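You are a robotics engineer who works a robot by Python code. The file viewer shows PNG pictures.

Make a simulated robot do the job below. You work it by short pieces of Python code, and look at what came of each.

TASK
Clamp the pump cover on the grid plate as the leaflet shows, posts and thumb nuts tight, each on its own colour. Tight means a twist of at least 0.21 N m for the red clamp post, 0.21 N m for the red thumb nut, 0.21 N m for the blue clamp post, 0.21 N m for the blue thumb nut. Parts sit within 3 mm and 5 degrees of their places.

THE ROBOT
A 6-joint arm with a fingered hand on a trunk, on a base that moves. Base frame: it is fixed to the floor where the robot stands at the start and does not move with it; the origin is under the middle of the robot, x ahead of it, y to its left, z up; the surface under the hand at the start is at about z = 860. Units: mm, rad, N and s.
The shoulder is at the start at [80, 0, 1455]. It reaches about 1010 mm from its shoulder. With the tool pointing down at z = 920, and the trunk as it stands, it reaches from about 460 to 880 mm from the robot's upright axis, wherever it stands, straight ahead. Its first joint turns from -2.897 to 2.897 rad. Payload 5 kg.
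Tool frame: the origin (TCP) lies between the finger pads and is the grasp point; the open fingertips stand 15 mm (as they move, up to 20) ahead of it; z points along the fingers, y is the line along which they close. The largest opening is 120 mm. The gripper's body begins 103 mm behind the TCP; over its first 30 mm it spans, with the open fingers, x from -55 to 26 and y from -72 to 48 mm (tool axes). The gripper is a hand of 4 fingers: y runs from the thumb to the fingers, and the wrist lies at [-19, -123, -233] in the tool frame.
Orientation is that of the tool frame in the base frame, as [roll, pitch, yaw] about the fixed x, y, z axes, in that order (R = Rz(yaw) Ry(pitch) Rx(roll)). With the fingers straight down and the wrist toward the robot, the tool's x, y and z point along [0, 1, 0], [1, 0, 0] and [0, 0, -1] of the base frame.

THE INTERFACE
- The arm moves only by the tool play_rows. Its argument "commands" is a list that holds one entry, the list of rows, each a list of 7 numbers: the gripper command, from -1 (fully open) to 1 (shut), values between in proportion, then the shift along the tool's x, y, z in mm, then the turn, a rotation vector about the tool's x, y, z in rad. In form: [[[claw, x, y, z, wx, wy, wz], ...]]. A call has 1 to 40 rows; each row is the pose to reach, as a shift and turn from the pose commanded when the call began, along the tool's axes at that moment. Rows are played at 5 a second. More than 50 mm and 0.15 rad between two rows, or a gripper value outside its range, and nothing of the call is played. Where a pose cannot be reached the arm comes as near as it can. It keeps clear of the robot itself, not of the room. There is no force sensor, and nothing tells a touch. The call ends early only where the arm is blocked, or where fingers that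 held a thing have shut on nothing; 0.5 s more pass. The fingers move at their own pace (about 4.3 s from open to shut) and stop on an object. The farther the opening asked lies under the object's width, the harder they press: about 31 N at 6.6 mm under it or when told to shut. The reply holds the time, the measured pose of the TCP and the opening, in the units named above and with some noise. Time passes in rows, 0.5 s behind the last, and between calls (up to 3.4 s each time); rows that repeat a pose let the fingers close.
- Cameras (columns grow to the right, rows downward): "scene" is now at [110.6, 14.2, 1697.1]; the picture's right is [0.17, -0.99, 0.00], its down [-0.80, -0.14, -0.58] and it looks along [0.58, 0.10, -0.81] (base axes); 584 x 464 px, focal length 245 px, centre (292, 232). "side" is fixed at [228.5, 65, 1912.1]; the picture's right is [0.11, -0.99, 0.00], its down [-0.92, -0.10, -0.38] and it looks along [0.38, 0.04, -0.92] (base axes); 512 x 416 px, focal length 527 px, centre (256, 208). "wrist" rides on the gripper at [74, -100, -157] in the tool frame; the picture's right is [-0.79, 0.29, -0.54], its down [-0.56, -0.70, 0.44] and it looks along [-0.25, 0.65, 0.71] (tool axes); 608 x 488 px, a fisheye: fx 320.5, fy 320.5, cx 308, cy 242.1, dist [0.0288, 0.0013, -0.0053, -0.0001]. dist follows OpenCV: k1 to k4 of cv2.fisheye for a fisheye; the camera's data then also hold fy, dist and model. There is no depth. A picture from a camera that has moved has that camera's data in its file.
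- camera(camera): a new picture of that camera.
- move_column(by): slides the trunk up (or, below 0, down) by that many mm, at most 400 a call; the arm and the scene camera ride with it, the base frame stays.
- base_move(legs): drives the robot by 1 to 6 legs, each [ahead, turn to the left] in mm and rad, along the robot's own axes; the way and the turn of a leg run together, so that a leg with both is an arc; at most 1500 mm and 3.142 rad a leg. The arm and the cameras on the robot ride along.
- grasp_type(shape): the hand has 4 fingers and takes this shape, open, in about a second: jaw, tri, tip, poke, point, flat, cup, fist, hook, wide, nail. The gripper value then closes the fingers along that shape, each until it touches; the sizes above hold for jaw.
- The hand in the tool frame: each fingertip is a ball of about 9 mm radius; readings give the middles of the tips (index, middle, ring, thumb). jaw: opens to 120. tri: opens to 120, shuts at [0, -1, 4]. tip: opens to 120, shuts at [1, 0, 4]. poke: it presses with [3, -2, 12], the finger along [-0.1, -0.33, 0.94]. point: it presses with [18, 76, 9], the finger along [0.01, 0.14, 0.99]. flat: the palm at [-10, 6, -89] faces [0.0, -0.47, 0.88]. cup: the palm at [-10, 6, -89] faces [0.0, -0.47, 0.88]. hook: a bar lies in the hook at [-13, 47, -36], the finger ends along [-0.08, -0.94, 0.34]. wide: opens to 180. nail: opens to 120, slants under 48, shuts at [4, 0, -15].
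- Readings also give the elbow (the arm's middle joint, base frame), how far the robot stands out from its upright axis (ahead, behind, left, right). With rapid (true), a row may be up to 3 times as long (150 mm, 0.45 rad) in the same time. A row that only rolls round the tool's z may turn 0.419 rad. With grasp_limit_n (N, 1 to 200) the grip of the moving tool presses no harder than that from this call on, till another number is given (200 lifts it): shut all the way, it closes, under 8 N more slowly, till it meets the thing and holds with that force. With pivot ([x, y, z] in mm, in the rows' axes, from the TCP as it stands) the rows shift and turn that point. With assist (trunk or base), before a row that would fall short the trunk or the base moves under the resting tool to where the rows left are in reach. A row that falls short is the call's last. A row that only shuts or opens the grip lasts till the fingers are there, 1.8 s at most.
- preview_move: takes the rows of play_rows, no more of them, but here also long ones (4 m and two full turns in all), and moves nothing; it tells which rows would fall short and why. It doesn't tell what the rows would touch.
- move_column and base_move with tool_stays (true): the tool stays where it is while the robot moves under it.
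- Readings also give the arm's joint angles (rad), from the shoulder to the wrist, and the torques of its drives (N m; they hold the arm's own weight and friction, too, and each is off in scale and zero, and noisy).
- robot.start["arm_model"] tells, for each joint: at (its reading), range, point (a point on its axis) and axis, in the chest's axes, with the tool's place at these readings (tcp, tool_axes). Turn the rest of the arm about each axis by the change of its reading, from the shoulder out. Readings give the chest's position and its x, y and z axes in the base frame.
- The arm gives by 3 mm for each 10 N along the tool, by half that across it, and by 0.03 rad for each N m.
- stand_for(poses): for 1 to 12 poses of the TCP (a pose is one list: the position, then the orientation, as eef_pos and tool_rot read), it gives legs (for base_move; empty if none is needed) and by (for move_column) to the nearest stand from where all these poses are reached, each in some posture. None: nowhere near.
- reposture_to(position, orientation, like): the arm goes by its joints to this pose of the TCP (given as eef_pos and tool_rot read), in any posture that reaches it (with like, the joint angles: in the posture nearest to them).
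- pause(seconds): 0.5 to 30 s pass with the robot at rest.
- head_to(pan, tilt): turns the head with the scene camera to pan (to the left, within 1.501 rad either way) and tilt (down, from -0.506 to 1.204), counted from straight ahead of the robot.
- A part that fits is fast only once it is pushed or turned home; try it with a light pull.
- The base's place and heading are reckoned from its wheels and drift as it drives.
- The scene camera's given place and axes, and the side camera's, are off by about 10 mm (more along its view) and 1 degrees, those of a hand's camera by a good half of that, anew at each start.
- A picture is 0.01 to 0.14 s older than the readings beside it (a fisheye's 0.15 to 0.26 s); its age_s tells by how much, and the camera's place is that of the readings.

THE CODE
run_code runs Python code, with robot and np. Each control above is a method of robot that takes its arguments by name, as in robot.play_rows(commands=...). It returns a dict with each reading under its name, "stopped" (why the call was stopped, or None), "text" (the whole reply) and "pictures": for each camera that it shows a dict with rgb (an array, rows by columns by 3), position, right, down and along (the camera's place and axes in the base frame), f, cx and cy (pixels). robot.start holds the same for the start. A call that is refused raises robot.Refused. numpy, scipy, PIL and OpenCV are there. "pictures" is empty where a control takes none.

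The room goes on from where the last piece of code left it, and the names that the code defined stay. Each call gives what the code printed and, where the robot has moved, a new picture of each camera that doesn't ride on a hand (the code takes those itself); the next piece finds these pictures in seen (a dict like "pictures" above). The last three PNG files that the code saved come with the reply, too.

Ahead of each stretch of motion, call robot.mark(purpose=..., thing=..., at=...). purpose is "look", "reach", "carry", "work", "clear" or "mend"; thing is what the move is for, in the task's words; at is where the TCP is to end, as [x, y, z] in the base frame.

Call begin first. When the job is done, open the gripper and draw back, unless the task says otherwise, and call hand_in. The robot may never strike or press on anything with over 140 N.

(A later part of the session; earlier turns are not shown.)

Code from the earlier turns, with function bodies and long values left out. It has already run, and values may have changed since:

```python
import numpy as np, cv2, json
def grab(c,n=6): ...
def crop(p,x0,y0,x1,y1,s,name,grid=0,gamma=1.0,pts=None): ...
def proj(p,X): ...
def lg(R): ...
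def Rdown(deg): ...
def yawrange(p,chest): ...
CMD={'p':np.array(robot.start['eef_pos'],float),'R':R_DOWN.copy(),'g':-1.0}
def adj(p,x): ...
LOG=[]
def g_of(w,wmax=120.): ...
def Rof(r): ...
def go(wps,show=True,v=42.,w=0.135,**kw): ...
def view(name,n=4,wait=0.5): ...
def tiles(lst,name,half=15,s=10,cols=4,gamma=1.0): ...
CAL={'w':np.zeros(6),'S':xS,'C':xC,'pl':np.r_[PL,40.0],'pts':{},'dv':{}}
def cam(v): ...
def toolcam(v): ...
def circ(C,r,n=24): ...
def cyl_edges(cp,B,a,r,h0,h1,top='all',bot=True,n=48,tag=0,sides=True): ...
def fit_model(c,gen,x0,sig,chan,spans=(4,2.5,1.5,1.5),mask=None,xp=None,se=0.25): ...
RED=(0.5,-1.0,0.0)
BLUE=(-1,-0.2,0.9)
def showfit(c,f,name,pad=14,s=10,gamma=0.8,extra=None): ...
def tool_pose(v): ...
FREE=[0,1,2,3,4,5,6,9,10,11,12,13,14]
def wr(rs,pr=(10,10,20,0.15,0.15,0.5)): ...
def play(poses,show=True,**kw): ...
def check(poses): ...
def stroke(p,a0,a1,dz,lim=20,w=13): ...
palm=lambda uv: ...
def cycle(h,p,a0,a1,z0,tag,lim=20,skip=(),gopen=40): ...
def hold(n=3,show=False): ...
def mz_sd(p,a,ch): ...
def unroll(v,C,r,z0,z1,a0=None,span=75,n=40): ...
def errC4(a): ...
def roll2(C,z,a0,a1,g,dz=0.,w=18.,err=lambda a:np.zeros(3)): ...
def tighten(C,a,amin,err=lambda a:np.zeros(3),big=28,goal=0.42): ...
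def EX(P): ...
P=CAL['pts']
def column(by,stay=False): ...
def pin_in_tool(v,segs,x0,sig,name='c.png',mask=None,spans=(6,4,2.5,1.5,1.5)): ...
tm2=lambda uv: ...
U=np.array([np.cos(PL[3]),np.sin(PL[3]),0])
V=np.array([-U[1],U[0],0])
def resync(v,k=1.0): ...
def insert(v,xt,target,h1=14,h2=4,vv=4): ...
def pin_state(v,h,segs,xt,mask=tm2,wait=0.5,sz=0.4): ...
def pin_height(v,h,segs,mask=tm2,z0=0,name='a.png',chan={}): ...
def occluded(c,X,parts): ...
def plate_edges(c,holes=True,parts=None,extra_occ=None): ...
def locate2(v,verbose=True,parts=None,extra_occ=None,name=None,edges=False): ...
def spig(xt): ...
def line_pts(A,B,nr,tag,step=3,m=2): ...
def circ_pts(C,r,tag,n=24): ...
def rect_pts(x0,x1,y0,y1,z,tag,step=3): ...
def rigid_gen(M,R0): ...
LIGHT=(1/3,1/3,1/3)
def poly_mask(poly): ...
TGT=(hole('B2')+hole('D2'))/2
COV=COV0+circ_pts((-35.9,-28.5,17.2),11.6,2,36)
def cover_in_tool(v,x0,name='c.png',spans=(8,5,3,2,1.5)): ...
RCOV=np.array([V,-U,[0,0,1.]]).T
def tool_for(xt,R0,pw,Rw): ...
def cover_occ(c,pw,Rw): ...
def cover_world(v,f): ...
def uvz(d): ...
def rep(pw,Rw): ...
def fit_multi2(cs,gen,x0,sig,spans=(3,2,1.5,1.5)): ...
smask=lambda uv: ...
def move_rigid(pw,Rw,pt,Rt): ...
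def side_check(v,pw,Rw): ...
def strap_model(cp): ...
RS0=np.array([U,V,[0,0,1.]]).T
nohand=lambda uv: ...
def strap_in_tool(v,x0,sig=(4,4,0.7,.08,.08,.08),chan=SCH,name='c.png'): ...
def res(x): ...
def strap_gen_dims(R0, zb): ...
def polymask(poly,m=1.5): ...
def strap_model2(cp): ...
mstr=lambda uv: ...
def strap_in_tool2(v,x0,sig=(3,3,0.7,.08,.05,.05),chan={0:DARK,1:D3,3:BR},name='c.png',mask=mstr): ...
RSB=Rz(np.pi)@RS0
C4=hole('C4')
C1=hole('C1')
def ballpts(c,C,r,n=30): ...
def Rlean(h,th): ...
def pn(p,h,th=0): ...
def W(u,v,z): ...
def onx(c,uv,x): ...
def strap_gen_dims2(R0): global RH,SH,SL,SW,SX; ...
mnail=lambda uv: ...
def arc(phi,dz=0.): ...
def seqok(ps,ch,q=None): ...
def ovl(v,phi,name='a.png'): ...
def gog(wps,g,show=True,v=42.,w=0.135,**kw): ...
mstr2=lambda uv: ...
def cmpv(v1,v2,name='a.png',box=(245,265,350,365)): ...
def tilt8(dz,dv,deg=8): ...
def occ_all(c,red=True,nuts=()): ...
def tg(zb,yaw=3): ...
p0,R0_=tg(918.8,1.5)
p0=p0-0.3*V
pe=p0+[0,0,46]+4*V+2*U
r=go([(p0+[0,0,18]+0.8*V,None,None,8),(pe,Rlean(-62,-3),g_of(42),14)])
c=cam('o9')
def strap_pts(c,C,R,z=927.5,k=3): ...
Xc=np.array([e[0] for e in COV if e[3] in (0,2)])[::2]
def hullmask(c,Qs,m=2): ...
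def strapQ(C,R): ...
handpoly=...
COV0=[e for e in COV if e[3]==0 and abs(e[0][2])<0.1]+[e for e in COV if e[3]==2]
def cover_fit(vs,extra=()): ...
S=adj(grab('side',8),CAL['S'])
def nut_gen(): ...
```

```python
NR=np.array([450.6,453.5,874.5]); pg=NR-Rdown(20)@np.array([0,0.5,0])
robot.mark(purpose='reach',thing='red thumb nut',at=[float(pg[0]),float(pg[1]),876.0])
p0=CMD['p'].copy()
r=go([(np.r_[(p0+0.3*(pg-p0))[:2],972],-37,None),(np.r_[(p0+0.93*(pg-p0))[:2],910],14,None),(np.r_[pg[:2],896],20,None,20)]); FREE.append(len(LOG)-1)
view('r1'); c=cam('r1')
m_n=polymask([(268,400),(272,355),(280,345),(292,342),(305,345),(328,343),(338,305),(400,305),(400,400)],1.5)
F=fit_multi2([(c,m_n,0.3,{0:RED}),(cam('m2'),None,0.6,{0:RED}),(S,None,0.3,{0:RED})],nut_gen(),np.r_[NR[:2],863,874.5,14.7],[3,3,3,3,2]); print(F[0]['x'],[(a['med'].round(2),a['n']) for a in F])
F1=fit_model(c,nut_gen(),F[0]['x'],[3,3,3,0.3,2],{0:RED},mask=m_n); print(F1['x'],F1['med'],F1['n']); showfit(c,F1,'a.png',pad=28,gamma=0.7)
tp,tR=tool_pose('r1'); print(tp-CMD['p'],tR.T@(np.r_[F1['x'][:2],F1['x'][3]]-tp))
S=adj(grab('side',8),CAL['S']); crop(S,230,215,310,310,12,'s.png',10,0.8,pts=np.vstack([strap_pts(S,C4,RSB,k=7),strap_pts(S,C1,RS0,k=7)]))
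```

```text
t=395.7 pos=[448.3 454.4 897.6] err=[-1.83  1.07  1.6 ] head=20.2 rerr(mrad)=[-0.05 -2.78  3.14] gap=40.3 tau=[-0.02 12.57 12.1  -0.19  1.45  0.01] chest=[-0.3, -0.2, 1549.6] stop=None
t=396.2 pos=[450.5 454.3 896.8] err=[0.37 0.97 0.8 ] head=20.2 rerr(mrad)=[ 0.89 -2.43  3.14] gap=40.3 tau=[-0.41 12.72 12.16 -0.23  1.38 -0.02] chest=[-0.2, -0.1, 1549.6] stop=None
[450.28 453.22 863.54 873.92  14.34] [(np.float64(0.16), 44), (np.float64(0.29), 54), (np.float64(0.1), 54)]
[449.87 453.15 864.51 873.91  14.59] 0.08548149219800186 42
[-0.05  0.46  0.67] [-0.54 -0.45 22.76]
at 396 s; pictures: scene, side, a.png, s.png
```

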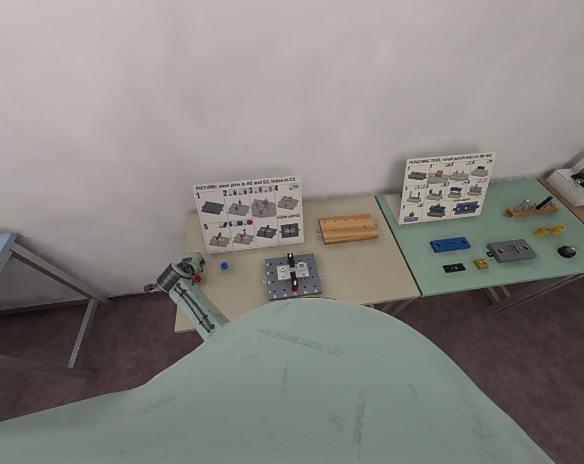

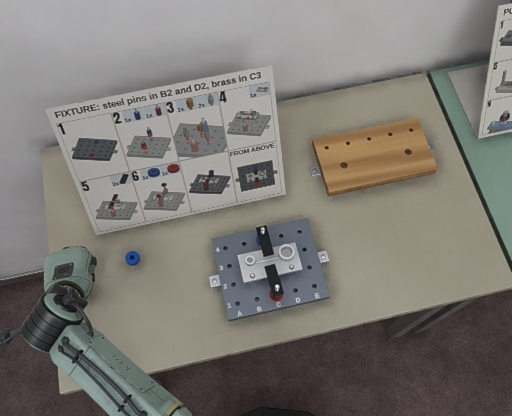

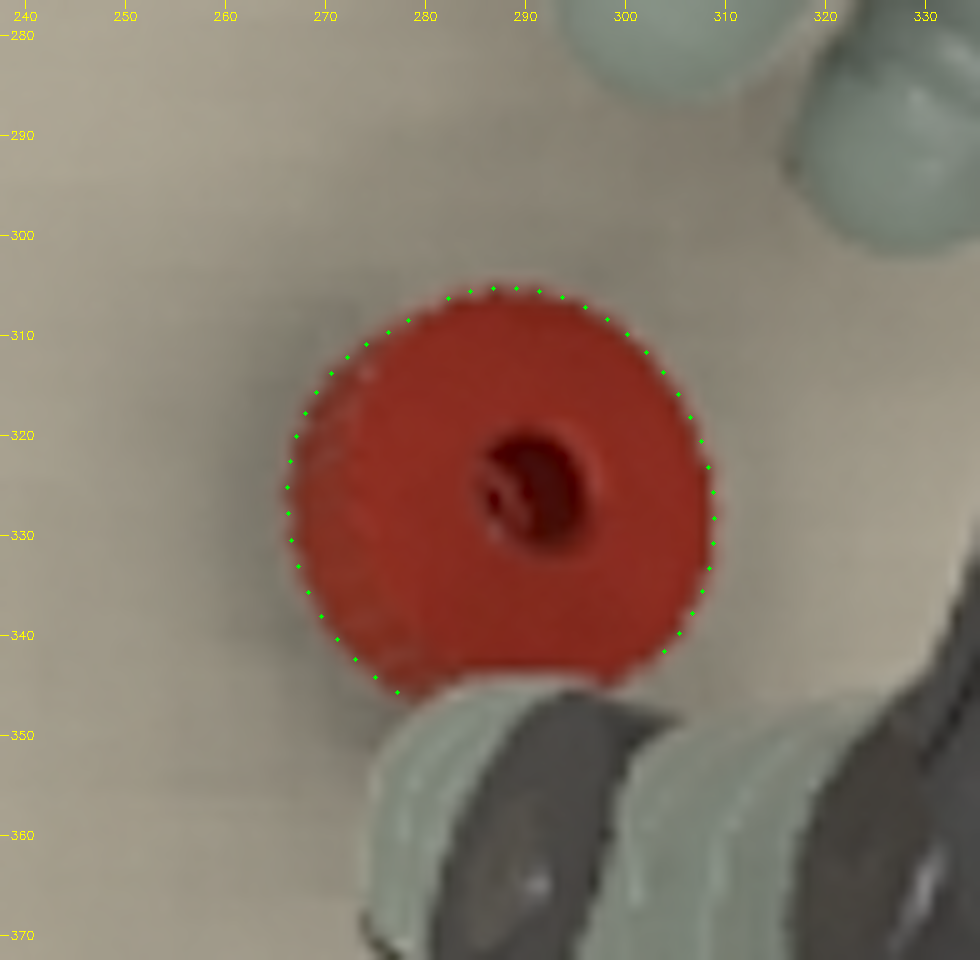

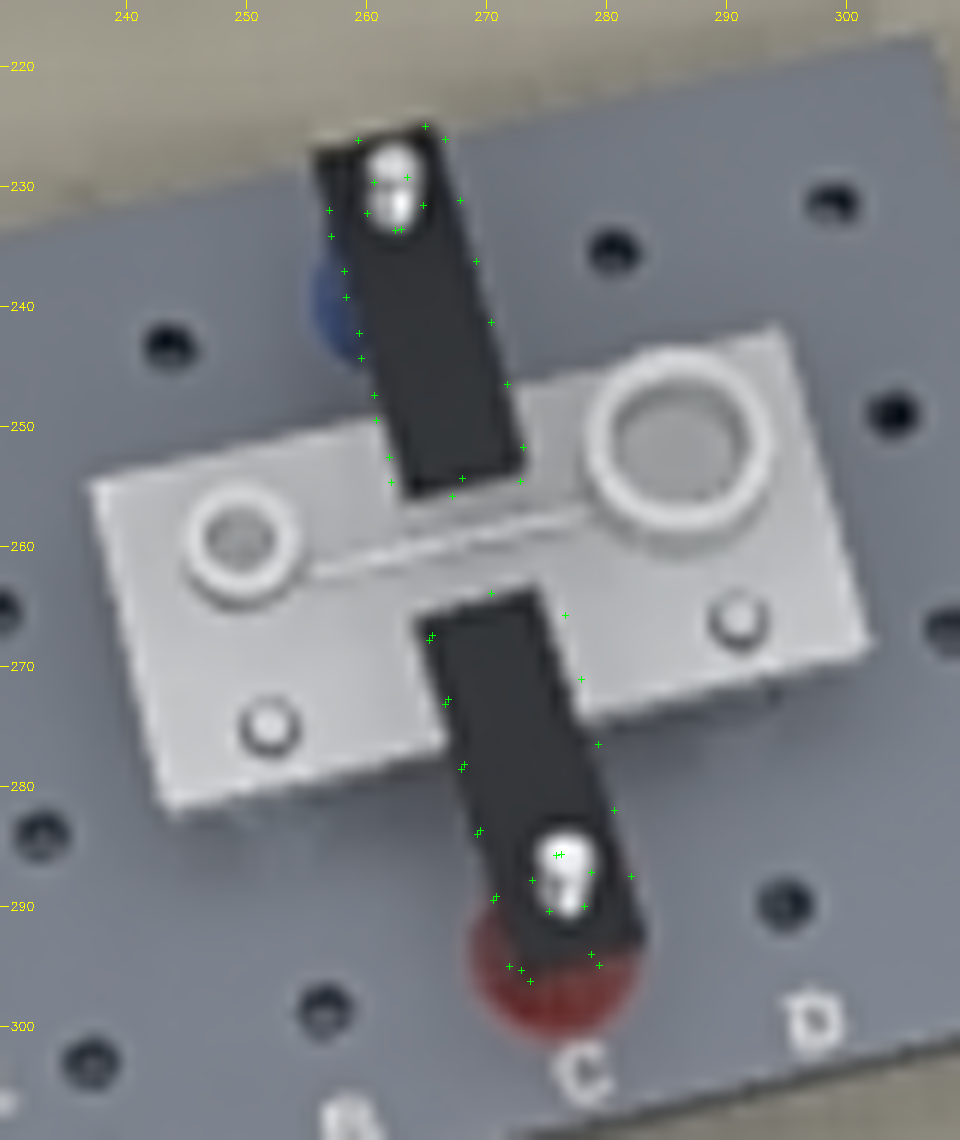

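```python
pa=CMD['p']+CMD['R']@np.array([-0.5,-1.3,0]); pa[2]=875.0
r=go([(pa+[0,0,7],None,None,8),(pa,None,None,3)]); w_=wr(r); print(w_,r['fingertips'])
view('r2',wait=0); c=cam('r2')
F=fit_multi2([(c,m_n,0.3,{0:RED}),(cam('r1'),m_n,0.3,{0:RED})],nut_gen(),F1['x'],[3,3,3,3,2]); print(F[0]['x'],[(a['med'].round(2),a['n']) for a in F]); showfit(c,F[0],'a.png',pad=28,gamma=0.7)
```

```text
t=397.5 pos=[448.2 452.4 876.6] err=[-0.88 -0.01  1.6 ] head=20.2 rerr(mrad)=[-0.05 -2.78  3.14] gap=40.3 tau=[-0.47 12.81 12.41 -0.15  1.47 -0.05] chest=[-0.1, 0.0, 1549.6] stop=None
[ 0.19  0.44 -0.61 -0.15 -0.02 -0.1 ] [[9.8, 28.8, 5.4], [-10.5, 30.6, 5.1], [-32.5, -7.2, -64.9], [0.2, -30.8, 2.0]]
[453.93 451.2  857.38 866.72  15.32] [(np.float64(0.17), 52), (np.float64(0.31), 41)]
at 398 s; pictures: scene, side, a.png
```

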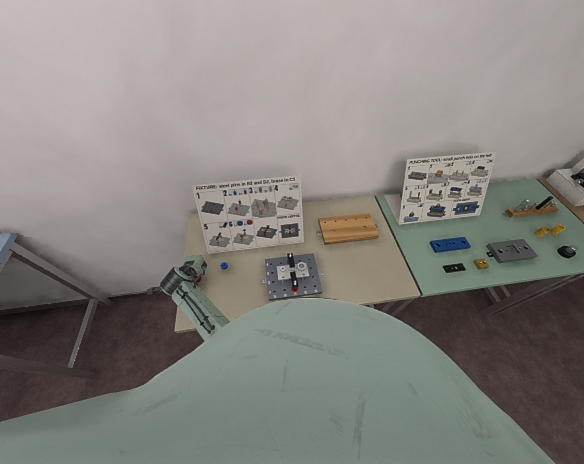

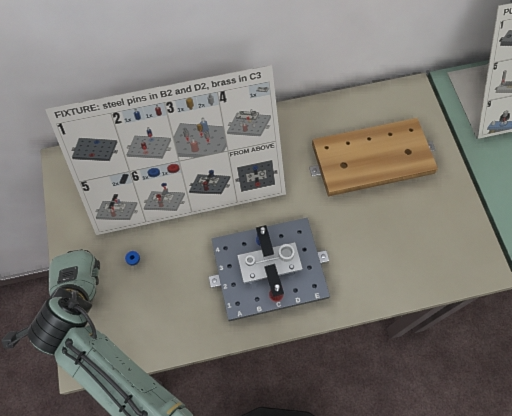

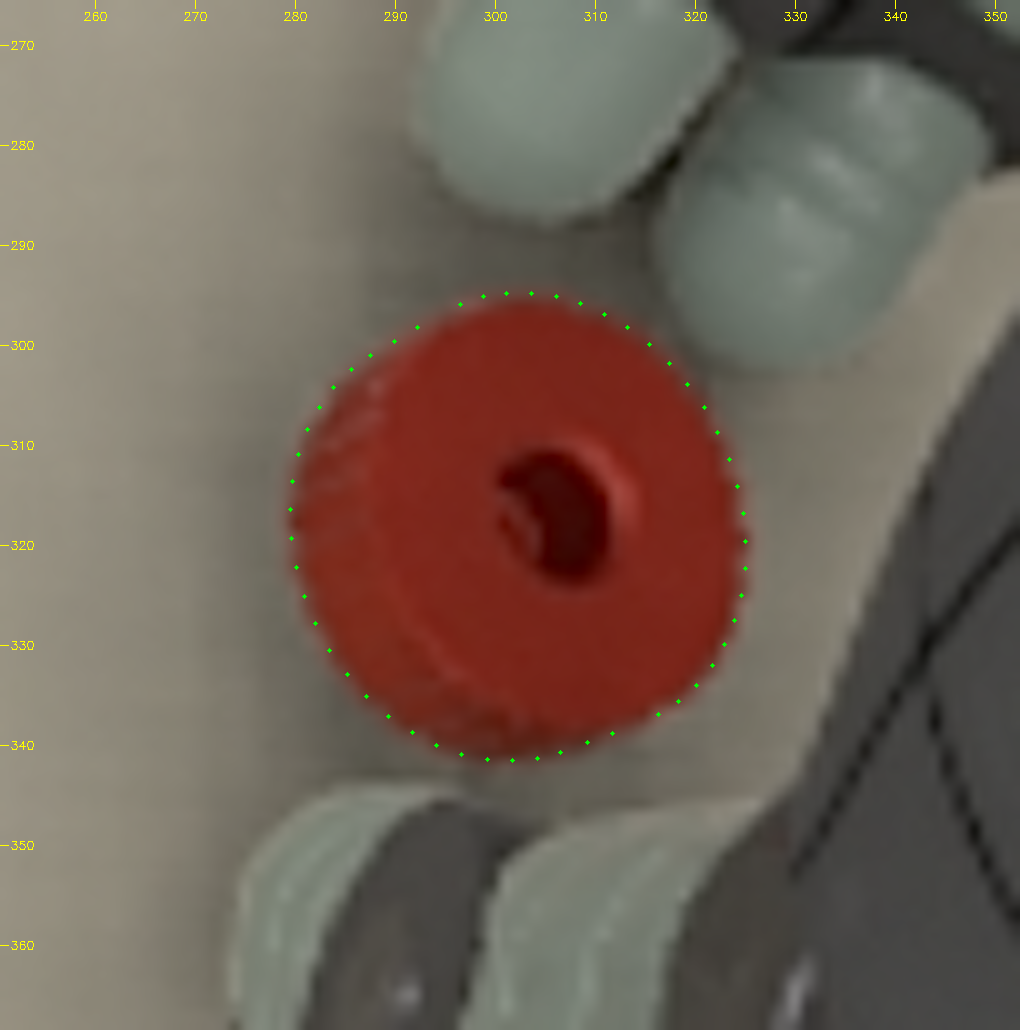

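```python
pa[2]=873.6
r=play([(pa,CMD['R'],CMD['g']),(pa,CMD['R'],1.0)],grasp_limit_n=10); print(wr(r),r['fingertips'])
view('r3',wait=0); c=toolcam('r3')
def circ3(ft):
    A=np.array([ft[0],ft[1],ft[3]])[:,:2]; M=2*(A[1:]-A[0]); b=(A[1:]**2).sum(1)-(A[0]**2).sum(); o=np.linalg.solve(M,b); return o,np.linalg.norm(A[0]-o)
print(circ3(r['fingertips']))
crop(c,260,260,360,370,10,'a.png',10,0.7,pts=np.vstack([proj(c,circ((0,1,1.5),14.6,24)),proj(c,circ((0,1,1.5),5,10))]))
```

```text
t=399.4 pos=[449.4 452.9 875.5] err=[0.32 0.49 1.9 ] head=20.2 rerr(mrad)=[ 0.89 -2.43  3.14] gap=22.3 tau=[-0.67 13.06 11.8  -0.28  1.32 -0.03] chest=[-0.1, -0.1, 1549.6] stop=None
[-0.26 -0.01  0.45  0.    0.04  0.03] [[11.5, 20.0, 5.5], [-11.0, 19.2, 3.9], [-32.6, -8.2, -71.2], [0.5, -21.0, 2.7]]
(array([0.92, 0.86]), np.float64(21.867914702344194))
at 399 s; pictures: scene, side, a.png
```

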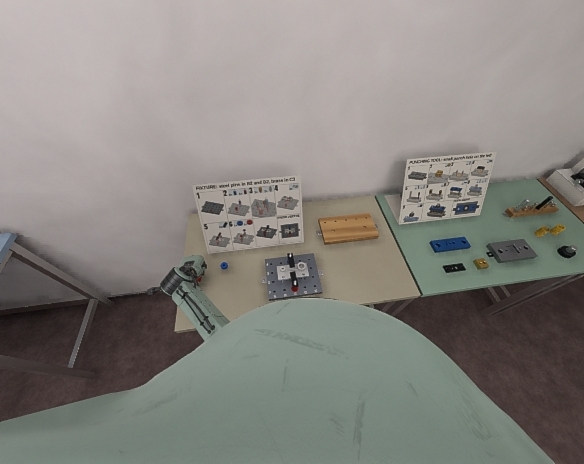

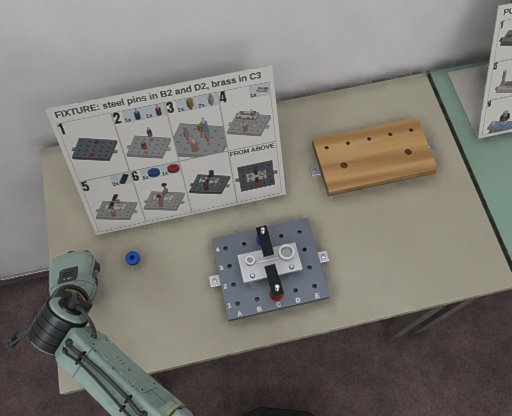

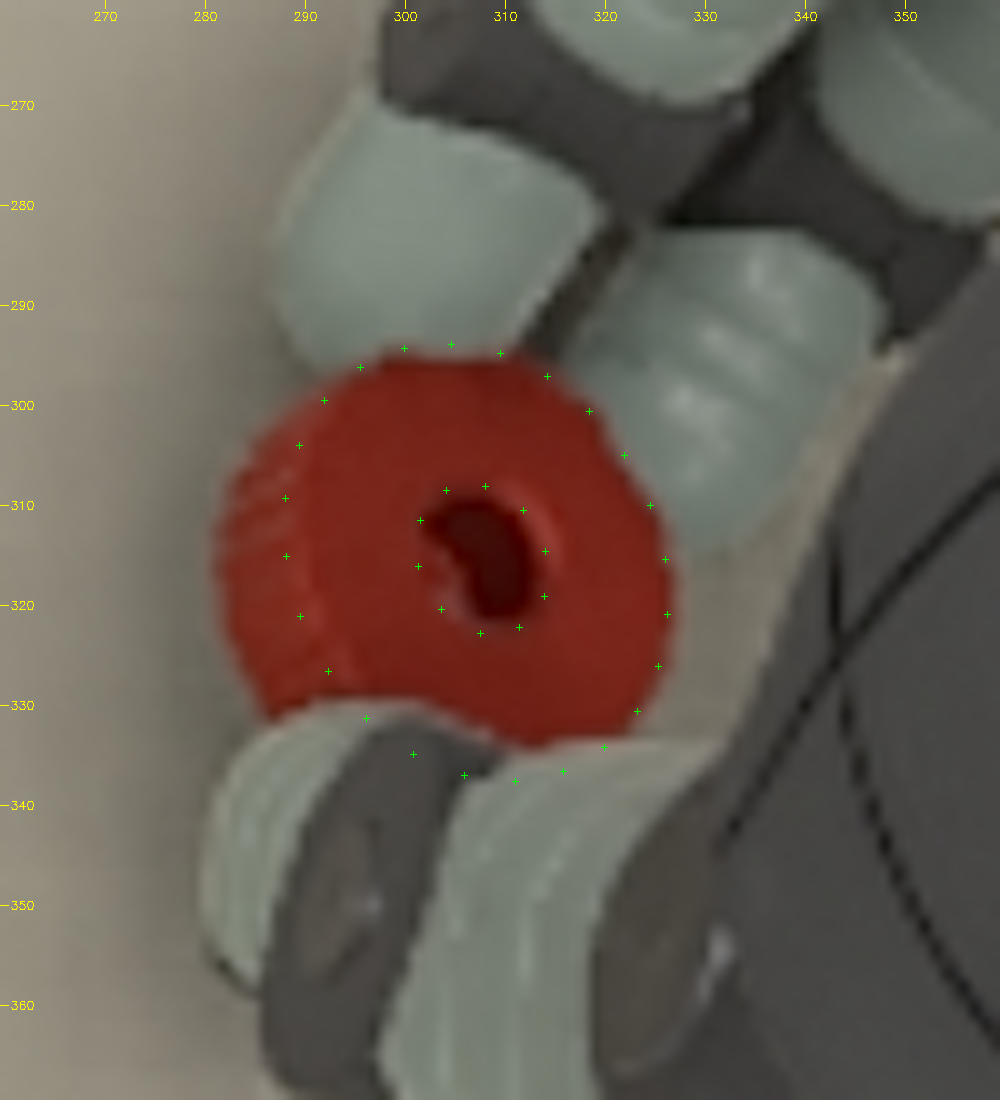

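```python
NT=np.array([-0.3,0.8,1.5]); A0=101.
pt=np.r_[C1[:2],965]-Rdown(A0)@np.r_[NT[:2],0]; p0=CMD['p'].copy()
robot.mark(purpose='carry',thing='red thumb nut',at=[float(pt[0]),float(pt[1]),950.0])
r=go([(p0+[0,0,10],None,None,8),(np.r_[(p0+0.15*(pt-p0))[:2],925],32,None,30),(np.r_[(p0+0.6*(pt-p0))[:2],972],66,None),(np.r_[(p0+0.96*(pt-p0))[:2],968],96,None),(pt,A0,None,14)]); FREE.append(len(LOG)-1); print(wr(r),r['fingertips'])
view('r4'); locate2('r4',extra_occ=occ_all(cam('r4')),name='w.png'); cmpv('r3','r4',box=(260,265,350,365))
tp,tR=tool_pose('r4'); print(tp-CMD['p'],'nut-C1',tp+tR@NT-C1,np.degrees(lg(tR@CMD['R'].T)))
c=cam('r4'); crop(c,235,270,345,385,9,'b.png',10,0.6,pts=np.vstack([proj(c,circ(np.r_[C1[:2],927.3],4,8)),proj(c,circ(np.r_[C1[:2],944.7],3.3,8)),proj(c,circ(C1,14.5,24))]))
```

```text
t=402.8 pos=[477.7  60.1 966.2] err=[1.05 0.64 1.2 ] head=101.1 rerr(mrad)=[-0.58 -0.11  2.61] gap=22.0 tau=[-1.13 10.92 10.1   1.42 -0.06  0.04] chest=[-0.4, 0.0, 1549.6] stop=None
[-0.21 -0.14 -0.27  0.12 -0.12  0.  ] [[11.3, 19.7, 4.9], [-11.0, 19.2, 3.9], [-34.3, -5.0, -77.6], [0.5, -21.0, 2.7]]
t=403.3 pos=[477.7  60.2 966.1] err=[1.05 0.74 1.1 ] head=101.1 rerr(mrad)=[-0.77  0.87  1.61] gap=22.0 tau=[-0.93 10.34 10.33  1.44  0.05 -0.01] chest=[-0.2, -0.1, 1549.6] stop=None
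r4 dv [ 0.31  0.97 -0.04] [ 0.11 -0.98  2.11] 102 med 0.22
[0.71 1.22 0.65] nut-C1 [ 0.71  1.22 86.08] [-0.02 -0.    0.19]
at 403 s; pictures: scene, side, w.png, a.png, b.png
```

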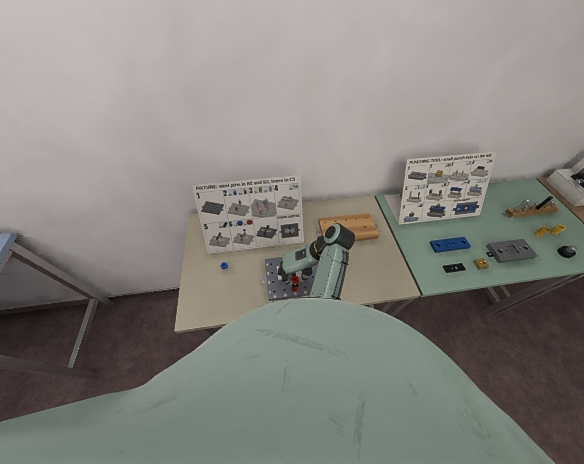

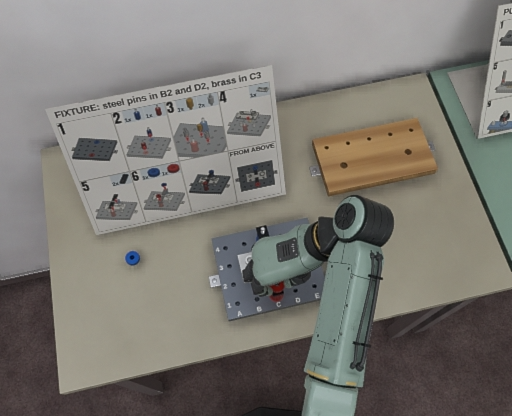

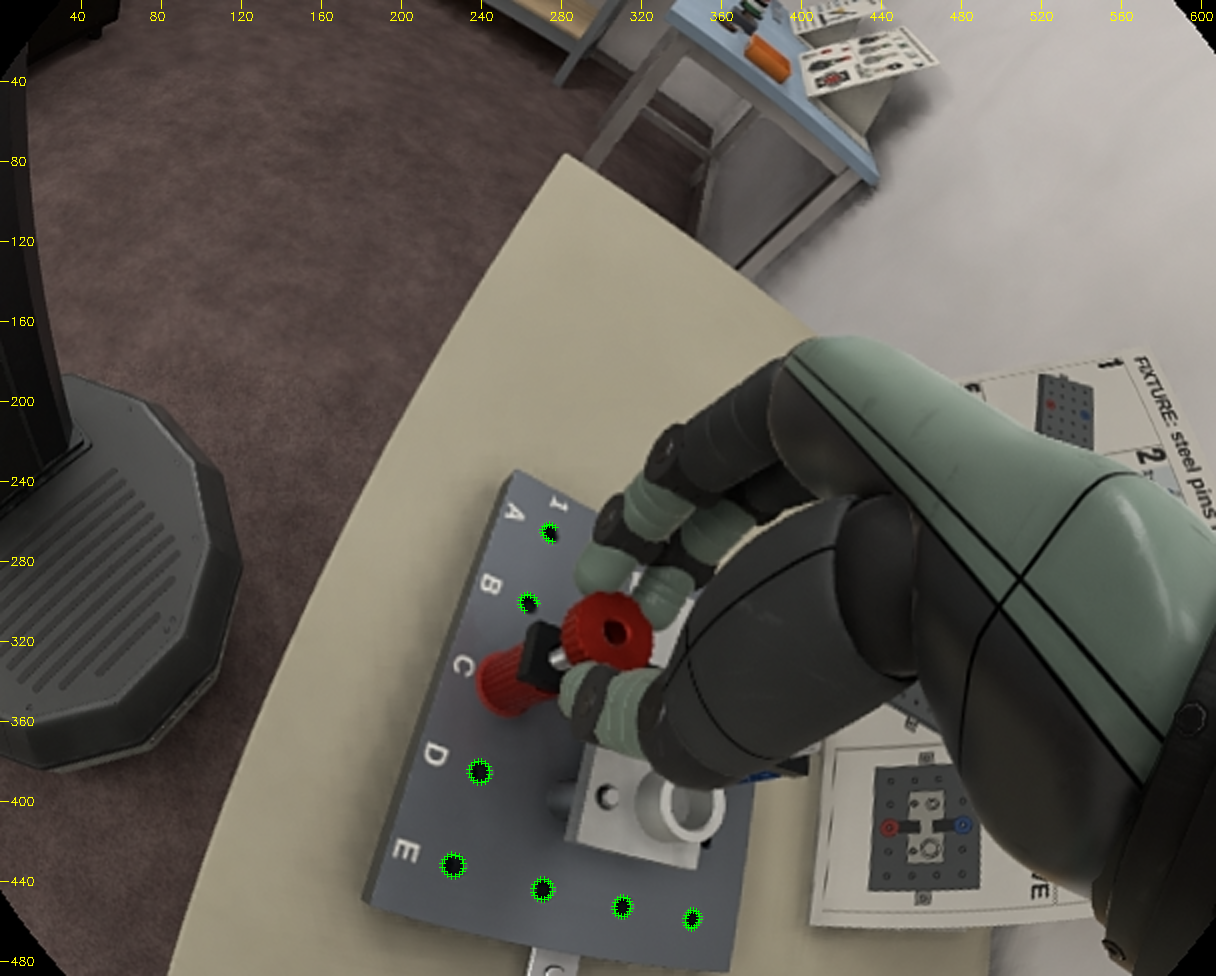

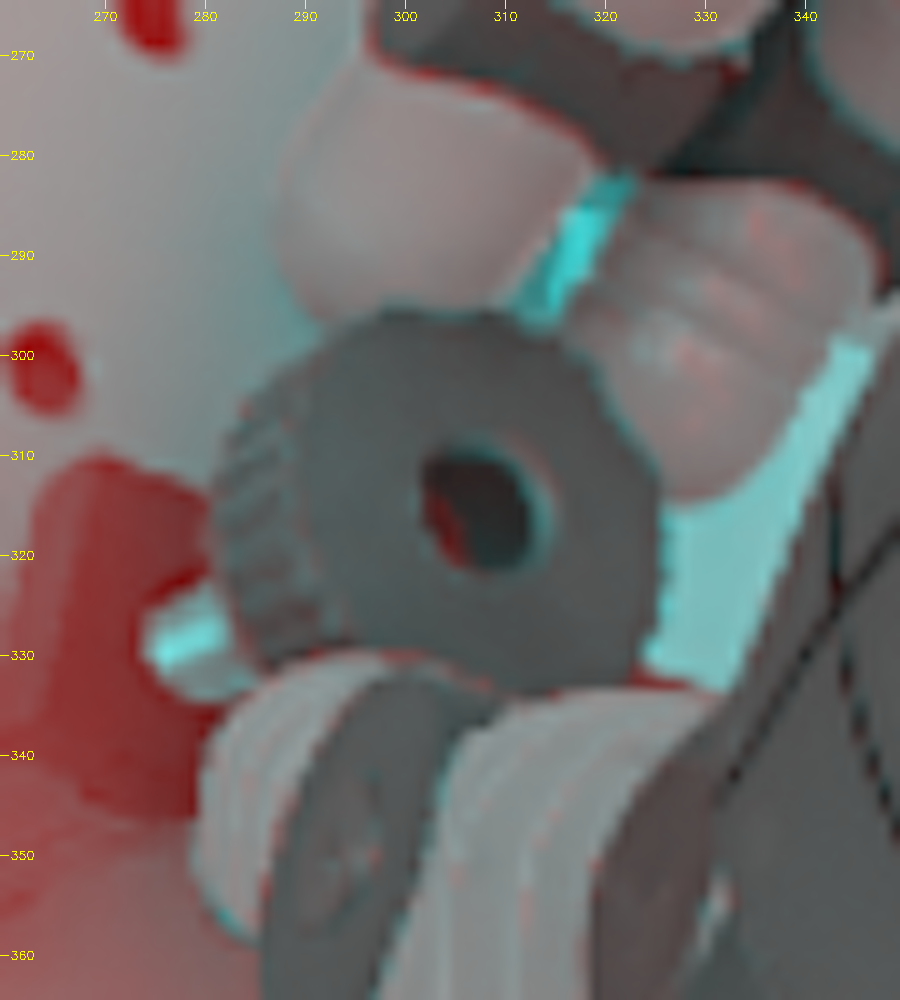

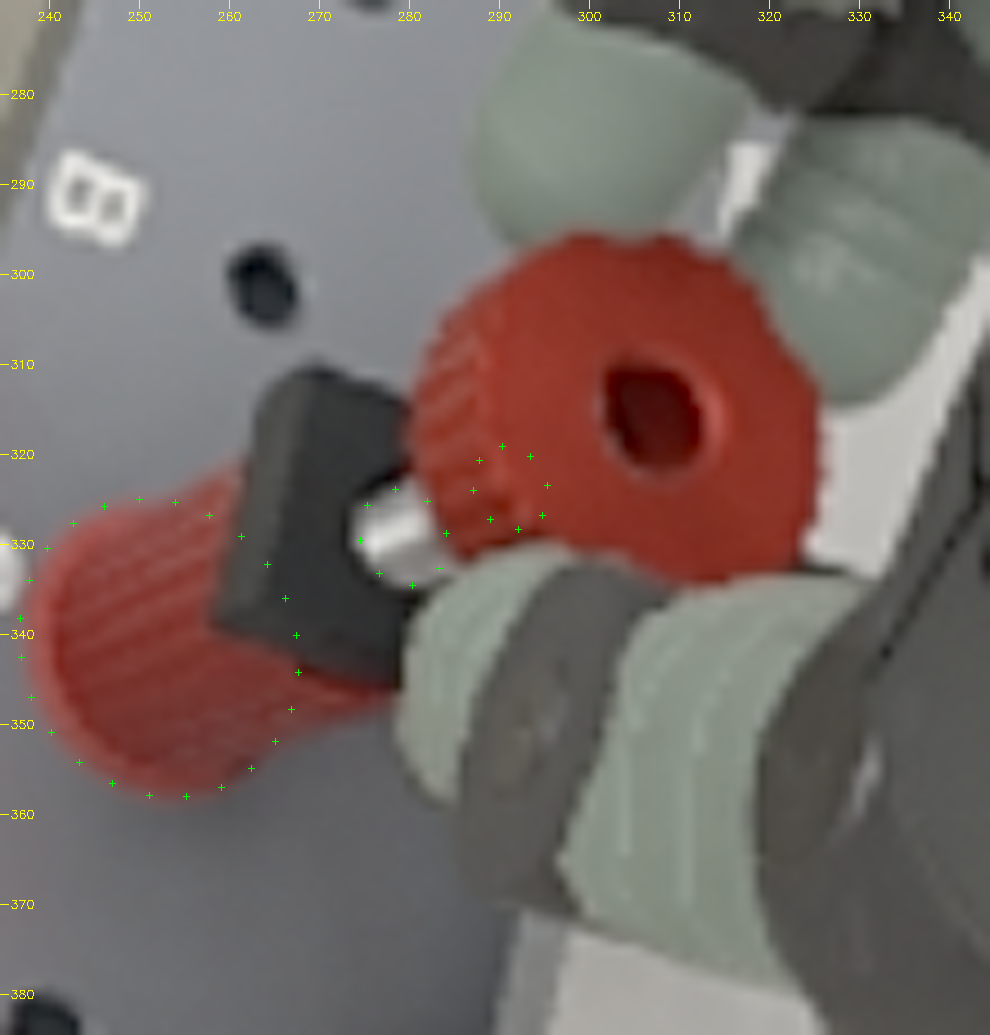

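```python
NT=np.array([-0.05,0.65,1.5]); d=np.r_[(C1-(tp+tR@NT))[:2],0]; p1=CMD['p']+d; print(d)
r=go([(p1-[0,0,4],None,None,3),(p1-[0,0,10],None,None,2.5)]); w_=wr(r); print(w_,r['fingertips'])
while w_[2]<2.2 and CMD['p'][2]>942:
    r=go([(CMD['p']-[0,0,3],None,None,2.5)]); w_=wr(r); print(w_,r['fingertips'])
view('r5',wait=0); locate2('r5',extra_occ=occ_all(cam('r5'))); cmpv('r4','r5',box=(260,265,350,365))
tp,tR=tool_pose('r5'); print(tp-CMD['p'],'nut-C1',tp+tR@NT-C1,np.degrees(lg(tR@CMD['R'].T)))
crop(cam('r5'),235,270,345,385,9,'b.png',10,0.6)
```

```text
[-0.49 -1.02  0.  ]
t=404.6 pos=[475.8  59.6 956.1] err=[-0.36  1.17  1.1 ] head=101.1 rerr(mrad)=[-0.77  0.87  1.61] gap=22.2 tau=[-0.67  9.81 10.37  1.49 -0.01 -0.11] chest=[-0.1, -0.3, 1549.6] stop=None
[ 0.15  0.11  0.23 -0.01  0.07 -0.03] [[11.9, 18.1, 4.5], [-11.0, 19.2, 3.9], [-34.3, -5.0, -77.6], [0.5, -21.0, 2.7]]
t=405.4 pos=[476.6  59.8 953.3] err=[0.44 1.37 1.3 ] head=101.1 rerr(mrad)=[-0.77  0.87  1.61] gap=22.5 tau=[-0.76 10.1  10.38  1.48 -0.02 -0.05] chest=[-0.1, -0.2, 1549.6] stop=None
[ 0.07  0.05 -0.03  0.03  0.03  0.  ] [[10.5, 18.4, 4.0], [-11.0, 19.2, 3.9], [-34.3, -5.0, -77.6], [0.5, -21.0, 2.7]]
t=406.1 pos=[476.9  59.7 949.9] err=[0.74 1.27 0.9 ] head=101.1 rerr(mrad)=[-0.77  0.87  1.61] gap=22.5 tau=[-0.65  9.75 10.27  1.27 -0.22 -0.05] chest=[0.1, -0.1, 1549.6] stop=None
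[ 0.64  0.77  0.11  0.06  0.02 -0.03] [[10.5, 18.5, 4.0], [-11.0, 19.2, 3.9], [-34.3, -5.0, -77.6], [0.5, -21.0, 2.7]]
t=407.0 pos=[477.3  59.4 948.5] err=[1.14 0.97 2.5 ] head=101.2 rerr(mrad)=[2.35 1.48 3.61] gap=23.0 tau=[ 1.17  8.96  8.92  0.49 -0.04 -0.1 ] chest=[-0.5, 0.1, 1549.7] stop=None
[ 0.15  3.52  4.1  -0.16 -0.01  0.03] [[10.5, 18.5, 4.0], [-11.0, 19.2, 3.9], [-34.3, -5.0, -77.6], [0.5, -21.0, 2.7]]
r5 dv [0.21 1.2  1.99] [ 0.21 -1.04 -0.04] 84 med 0.25
[0.85 1.57 3.19] nut-C1 [ 0.14  0.35 69.62] [0.07 0.02 0.14]
at 407 s; pictures: scene, side, a.png, b.png
```

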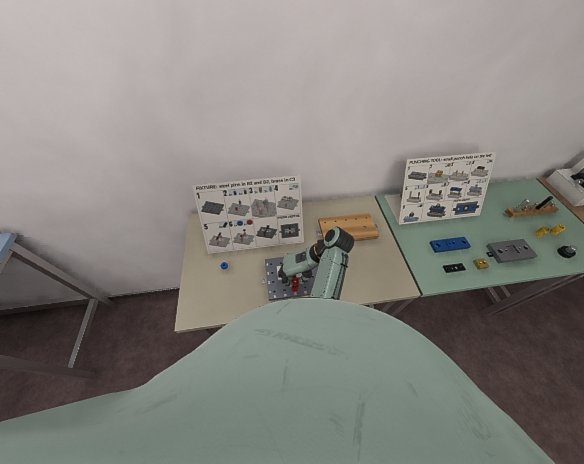

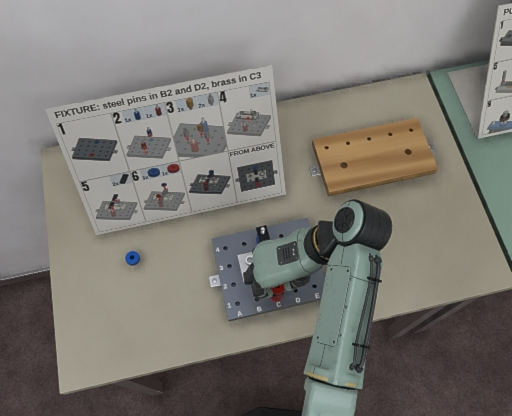

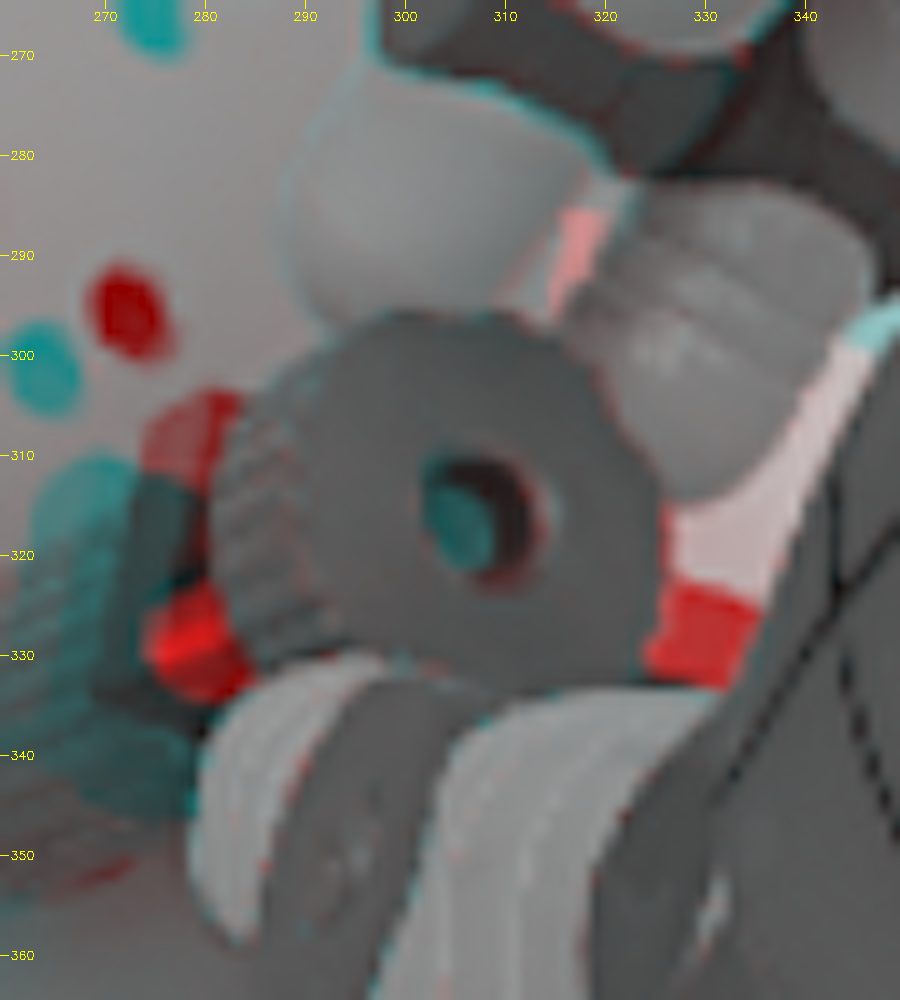

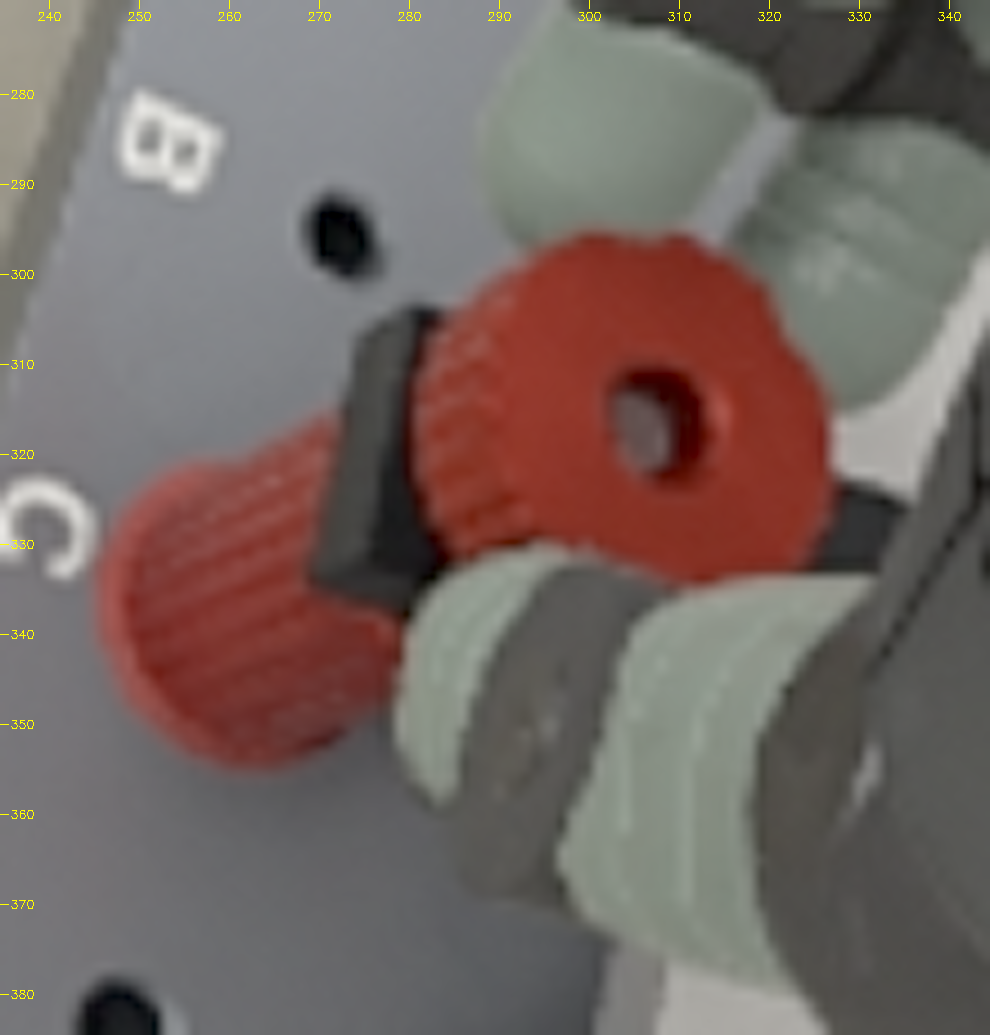

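```python
def errN1(a): return np.array([0.55,0.6,0])+Rdown(a)@np.array([0,0.7,0])
robot.mark(purpose='work',thing='red thumb nut',at=[float(C1[0]),float(C1[1]),944.0])
z=CMD['p'][2]
rows=roll2(C1,z,A0,-83,1.0,-0.9,13,errN1); assert check(rows)
r=play(rows); print(wr(r),r['fingertips'])
r=play([(CMD['p']+[0,0,2.5],CMD['R'],1.0),(CMD['p']+[0,0,4.5],CMD['R'],1.0)]); print('pull',wr(r),r['fingertips'])
view('r6',wait=0); locate2('r6',extra_occ=occ_all(cam('r6'),nuts=1),name='w.png')
tp,tR=tool_pose('r6'); print(tp-CMD['p'],'nut-C1',tp+tR@NT-C1); crop(cam('r6'),235,270,345,385,9,'b.png',10,0.6)
```

```text
t=410.7 pos=[477.   60.5 949.1] err=[0.84 0.1  4.  ] head=-83.2 rerr(mrad)=[-6.82 -6.87 -3.2 ] gap=22.5 tau=[ 0.19  6.98  8.7  -0.36 -0.21 -0.06] chest=[-0.4, 0.0, 1549.6] stop=None
[ 0.19  0.99  4.4  -0.06 -0.14  0.15] [[11.5, 17.4, 3.4], [-11.0, 19.2, 3.9], [-34.3, -5.0, -77.6], [-1.3, -22.1, 3.0]]
t=411.3 pos=[476.8  60.3 949.5] err=[ 0.64 -0.1  -0.1 ] head=-83.0 rerr(mrad)=[-3.69  0.56 -0.17] gap=22.4 tau=[-1.79  8.08 11.6  -0.76 -0.43 -0.13] chest=[0.4, -0.1, 1549.8] stop=None
pull [ 3.42 -1.47 -4.04 -0.01  0.15 -0.08] [[11.5, 18.5, 4.0], [-11.0, 19.2, 3.9], [-34.3, -5.0, -77.6], [-1.3, -22.1, 3.0]]
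r6 dv [ 0.81 -0.21 -0.36] [-1.35 -0.65 -0.13] 120 med 0.6
[ 1.27 -0.   -0.24] nut-C1 [ 0.66 -0.57 69.8 ]
at 411 s; pictures: scene, side, w.png, b.png
```

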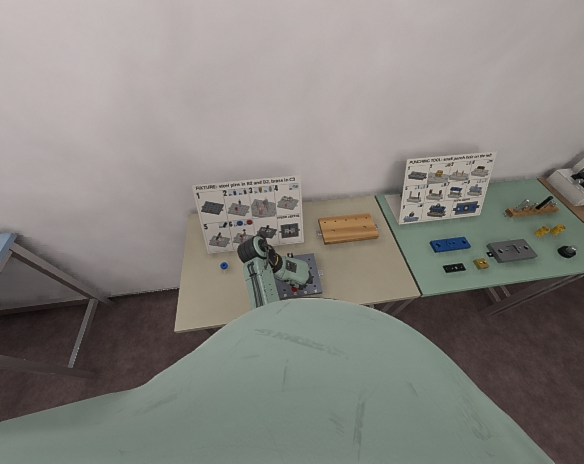

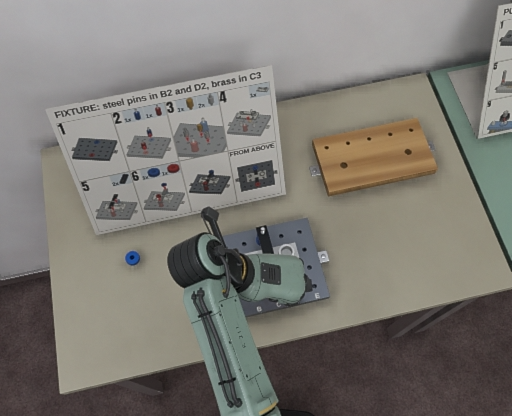

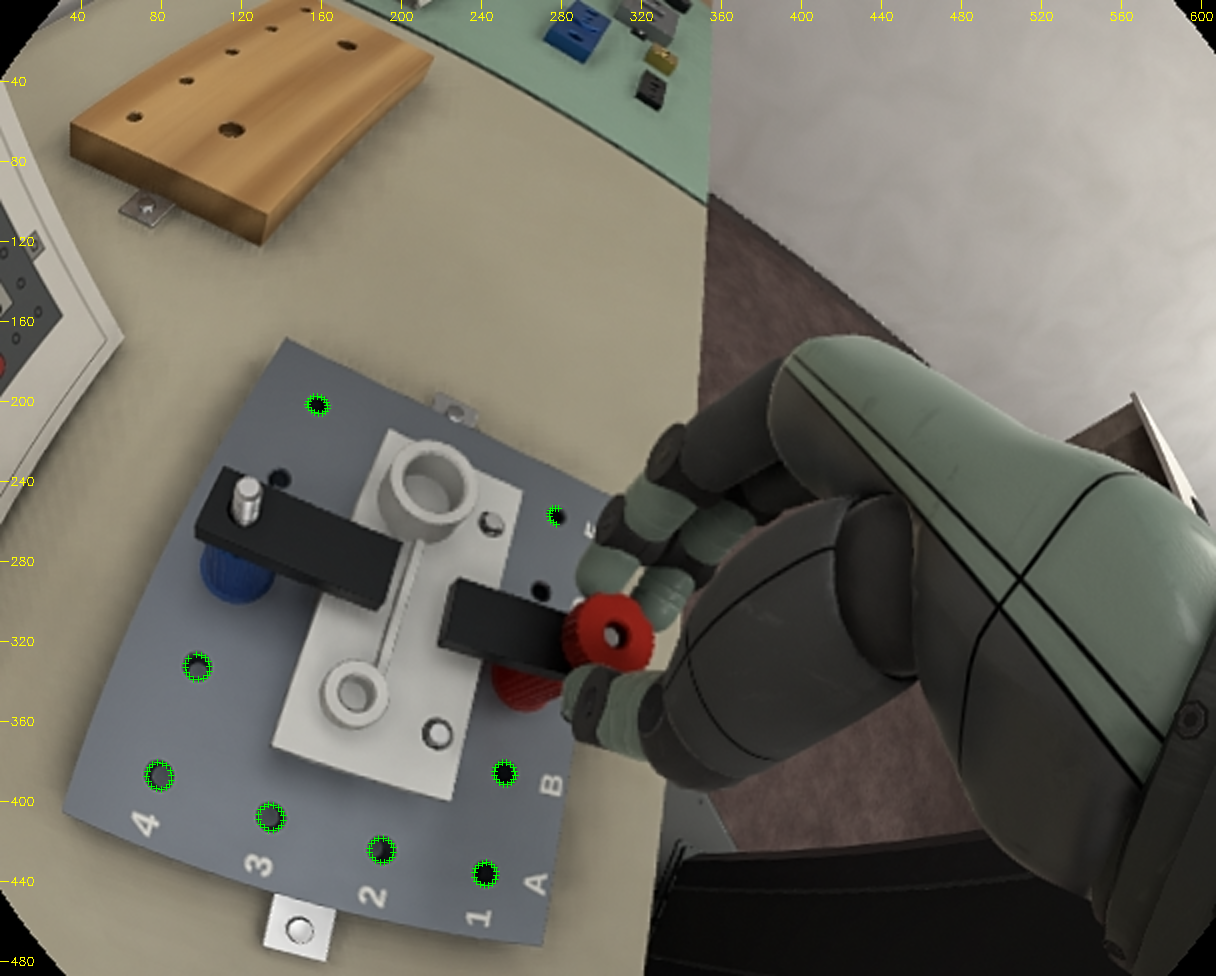

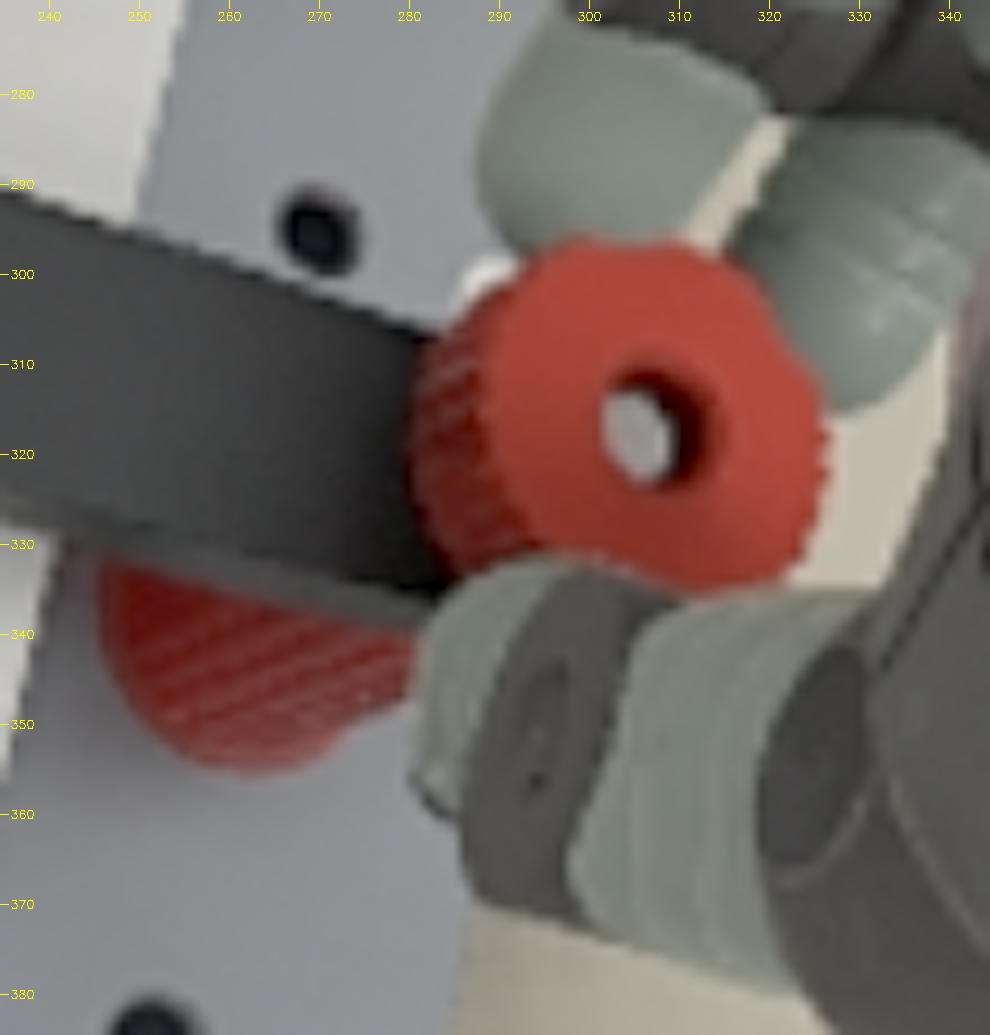

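```python
ST=dict(z=947.3,a=-83.,tot=184.)
def cycle(C,err,hi,lo,zmin=943.0,go_=35,**kw):
    z=max(ST['z'],zmin); a=ST['a']; g=g_of(go_); dz=max(ST['z']-(hi-lo)/360*1.25,zmin)-z
    back=roll2(C,z,a,hi,g,0,19,err)
    rows=[(CMD['p'],CMD['R'],g)]+back+[(back[-1][0],back[-1][1],1.0)]+roll2(C,z,hi,lo,1.0,dz,14,err)
    assert check(rows)
    r=play(rows,**kw); ST['z']-=(hi-lo)/360*1.25; ST['a']=lo; ST['tot']+=hi-lo; w=wr(r); print('   tot',ST['tot'],w,r['fingertips']); return r,w
for i in range(3):
    r,w_=cycle(C1,errN1,107,-84)
    if w_[5]>0.25 or abs(w_[2])>6: break
view('r7',wait=0); locate2('r7',extra_occ=occ_all(cam('r7'),nuts=1))
tp,tR=tool_pose('r7'); print(tp-CMD['p'],'nut-C1',tp+tR@NT-C1); c=cam('r7'); crop(c,205,270,345,385,9,'b.png',10,0.6,pts=strap_pts(c,C1,RS0))
```

```text
t=420.5 pos=[477.8  61.5 948.7] err=[1.63 1.1  2.06] head=-84.2 rerr(mrad)=[ 0.79 -1.93 -3.72] gap=20.6 tau=[-0.01  8.46 11.24 -1.02 -0.06  0.  ] chest=[0.9, -0.8, 1549.7] stop=None
   tot 375.0 [ 0.6   0.88 -2.   -0.15  0.03  0.01] [[12.2, 17.8, 5.8], [-11.1, 19.0, 4.5], [-33.4, -4.8, -77.8], [-0.7, -22.3, 3.4]]
t=429.7 pos=[477.2  61.2 948.4] err=[1.03 0.8  2.43] head=-83.9 rerr(mrad)=[1.37 2.16 1.28] gap=22.1 tau=[ 0.3   7.77 10.22 -0.66 -0.93 -0.12] chest=[1.7, 0.6, 1549.2] stop=None
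   tot 566.0 [ 2.96  0.77 -1.46 -0.17 -0.17  0.16] [[12.2, 17.8, 5.8], [-10.6, 20.0, 3.5], [-33.1, -5.8, -77.7], [0.4, -22.6, 3.0]]
t=438.8 pos=[477.7  61.9 947.7] err=[1.53 1.5  2.39] head=-84.0 rerr(mrad)=[-2.37 -2.26 -0.72] gap=19.4 tau=[-0.14  7.62  9.92 -0.56 -0.27 -0.14] chest=[0.2, -1.1, 1549.4] stop=None
   tot 757.0 [ 1.12  0.59  0.93 -0.11 -0.07 -0.  ] [[12.0, 18.9, 3.9], [-10.5, 20.6, 4.6], [-32.8, -4.4, -77.8], [0.6, -20.5, 4.5]]
r7 dv [-0.37  0.36  0.71] [ 1.01 -0.36 37.17] 70 med 0.31
[0.43 0.86 1.79] nut-C1 [-0.15  0.3  67.53]
at 439 s; pictures: scene, side, b.png
```

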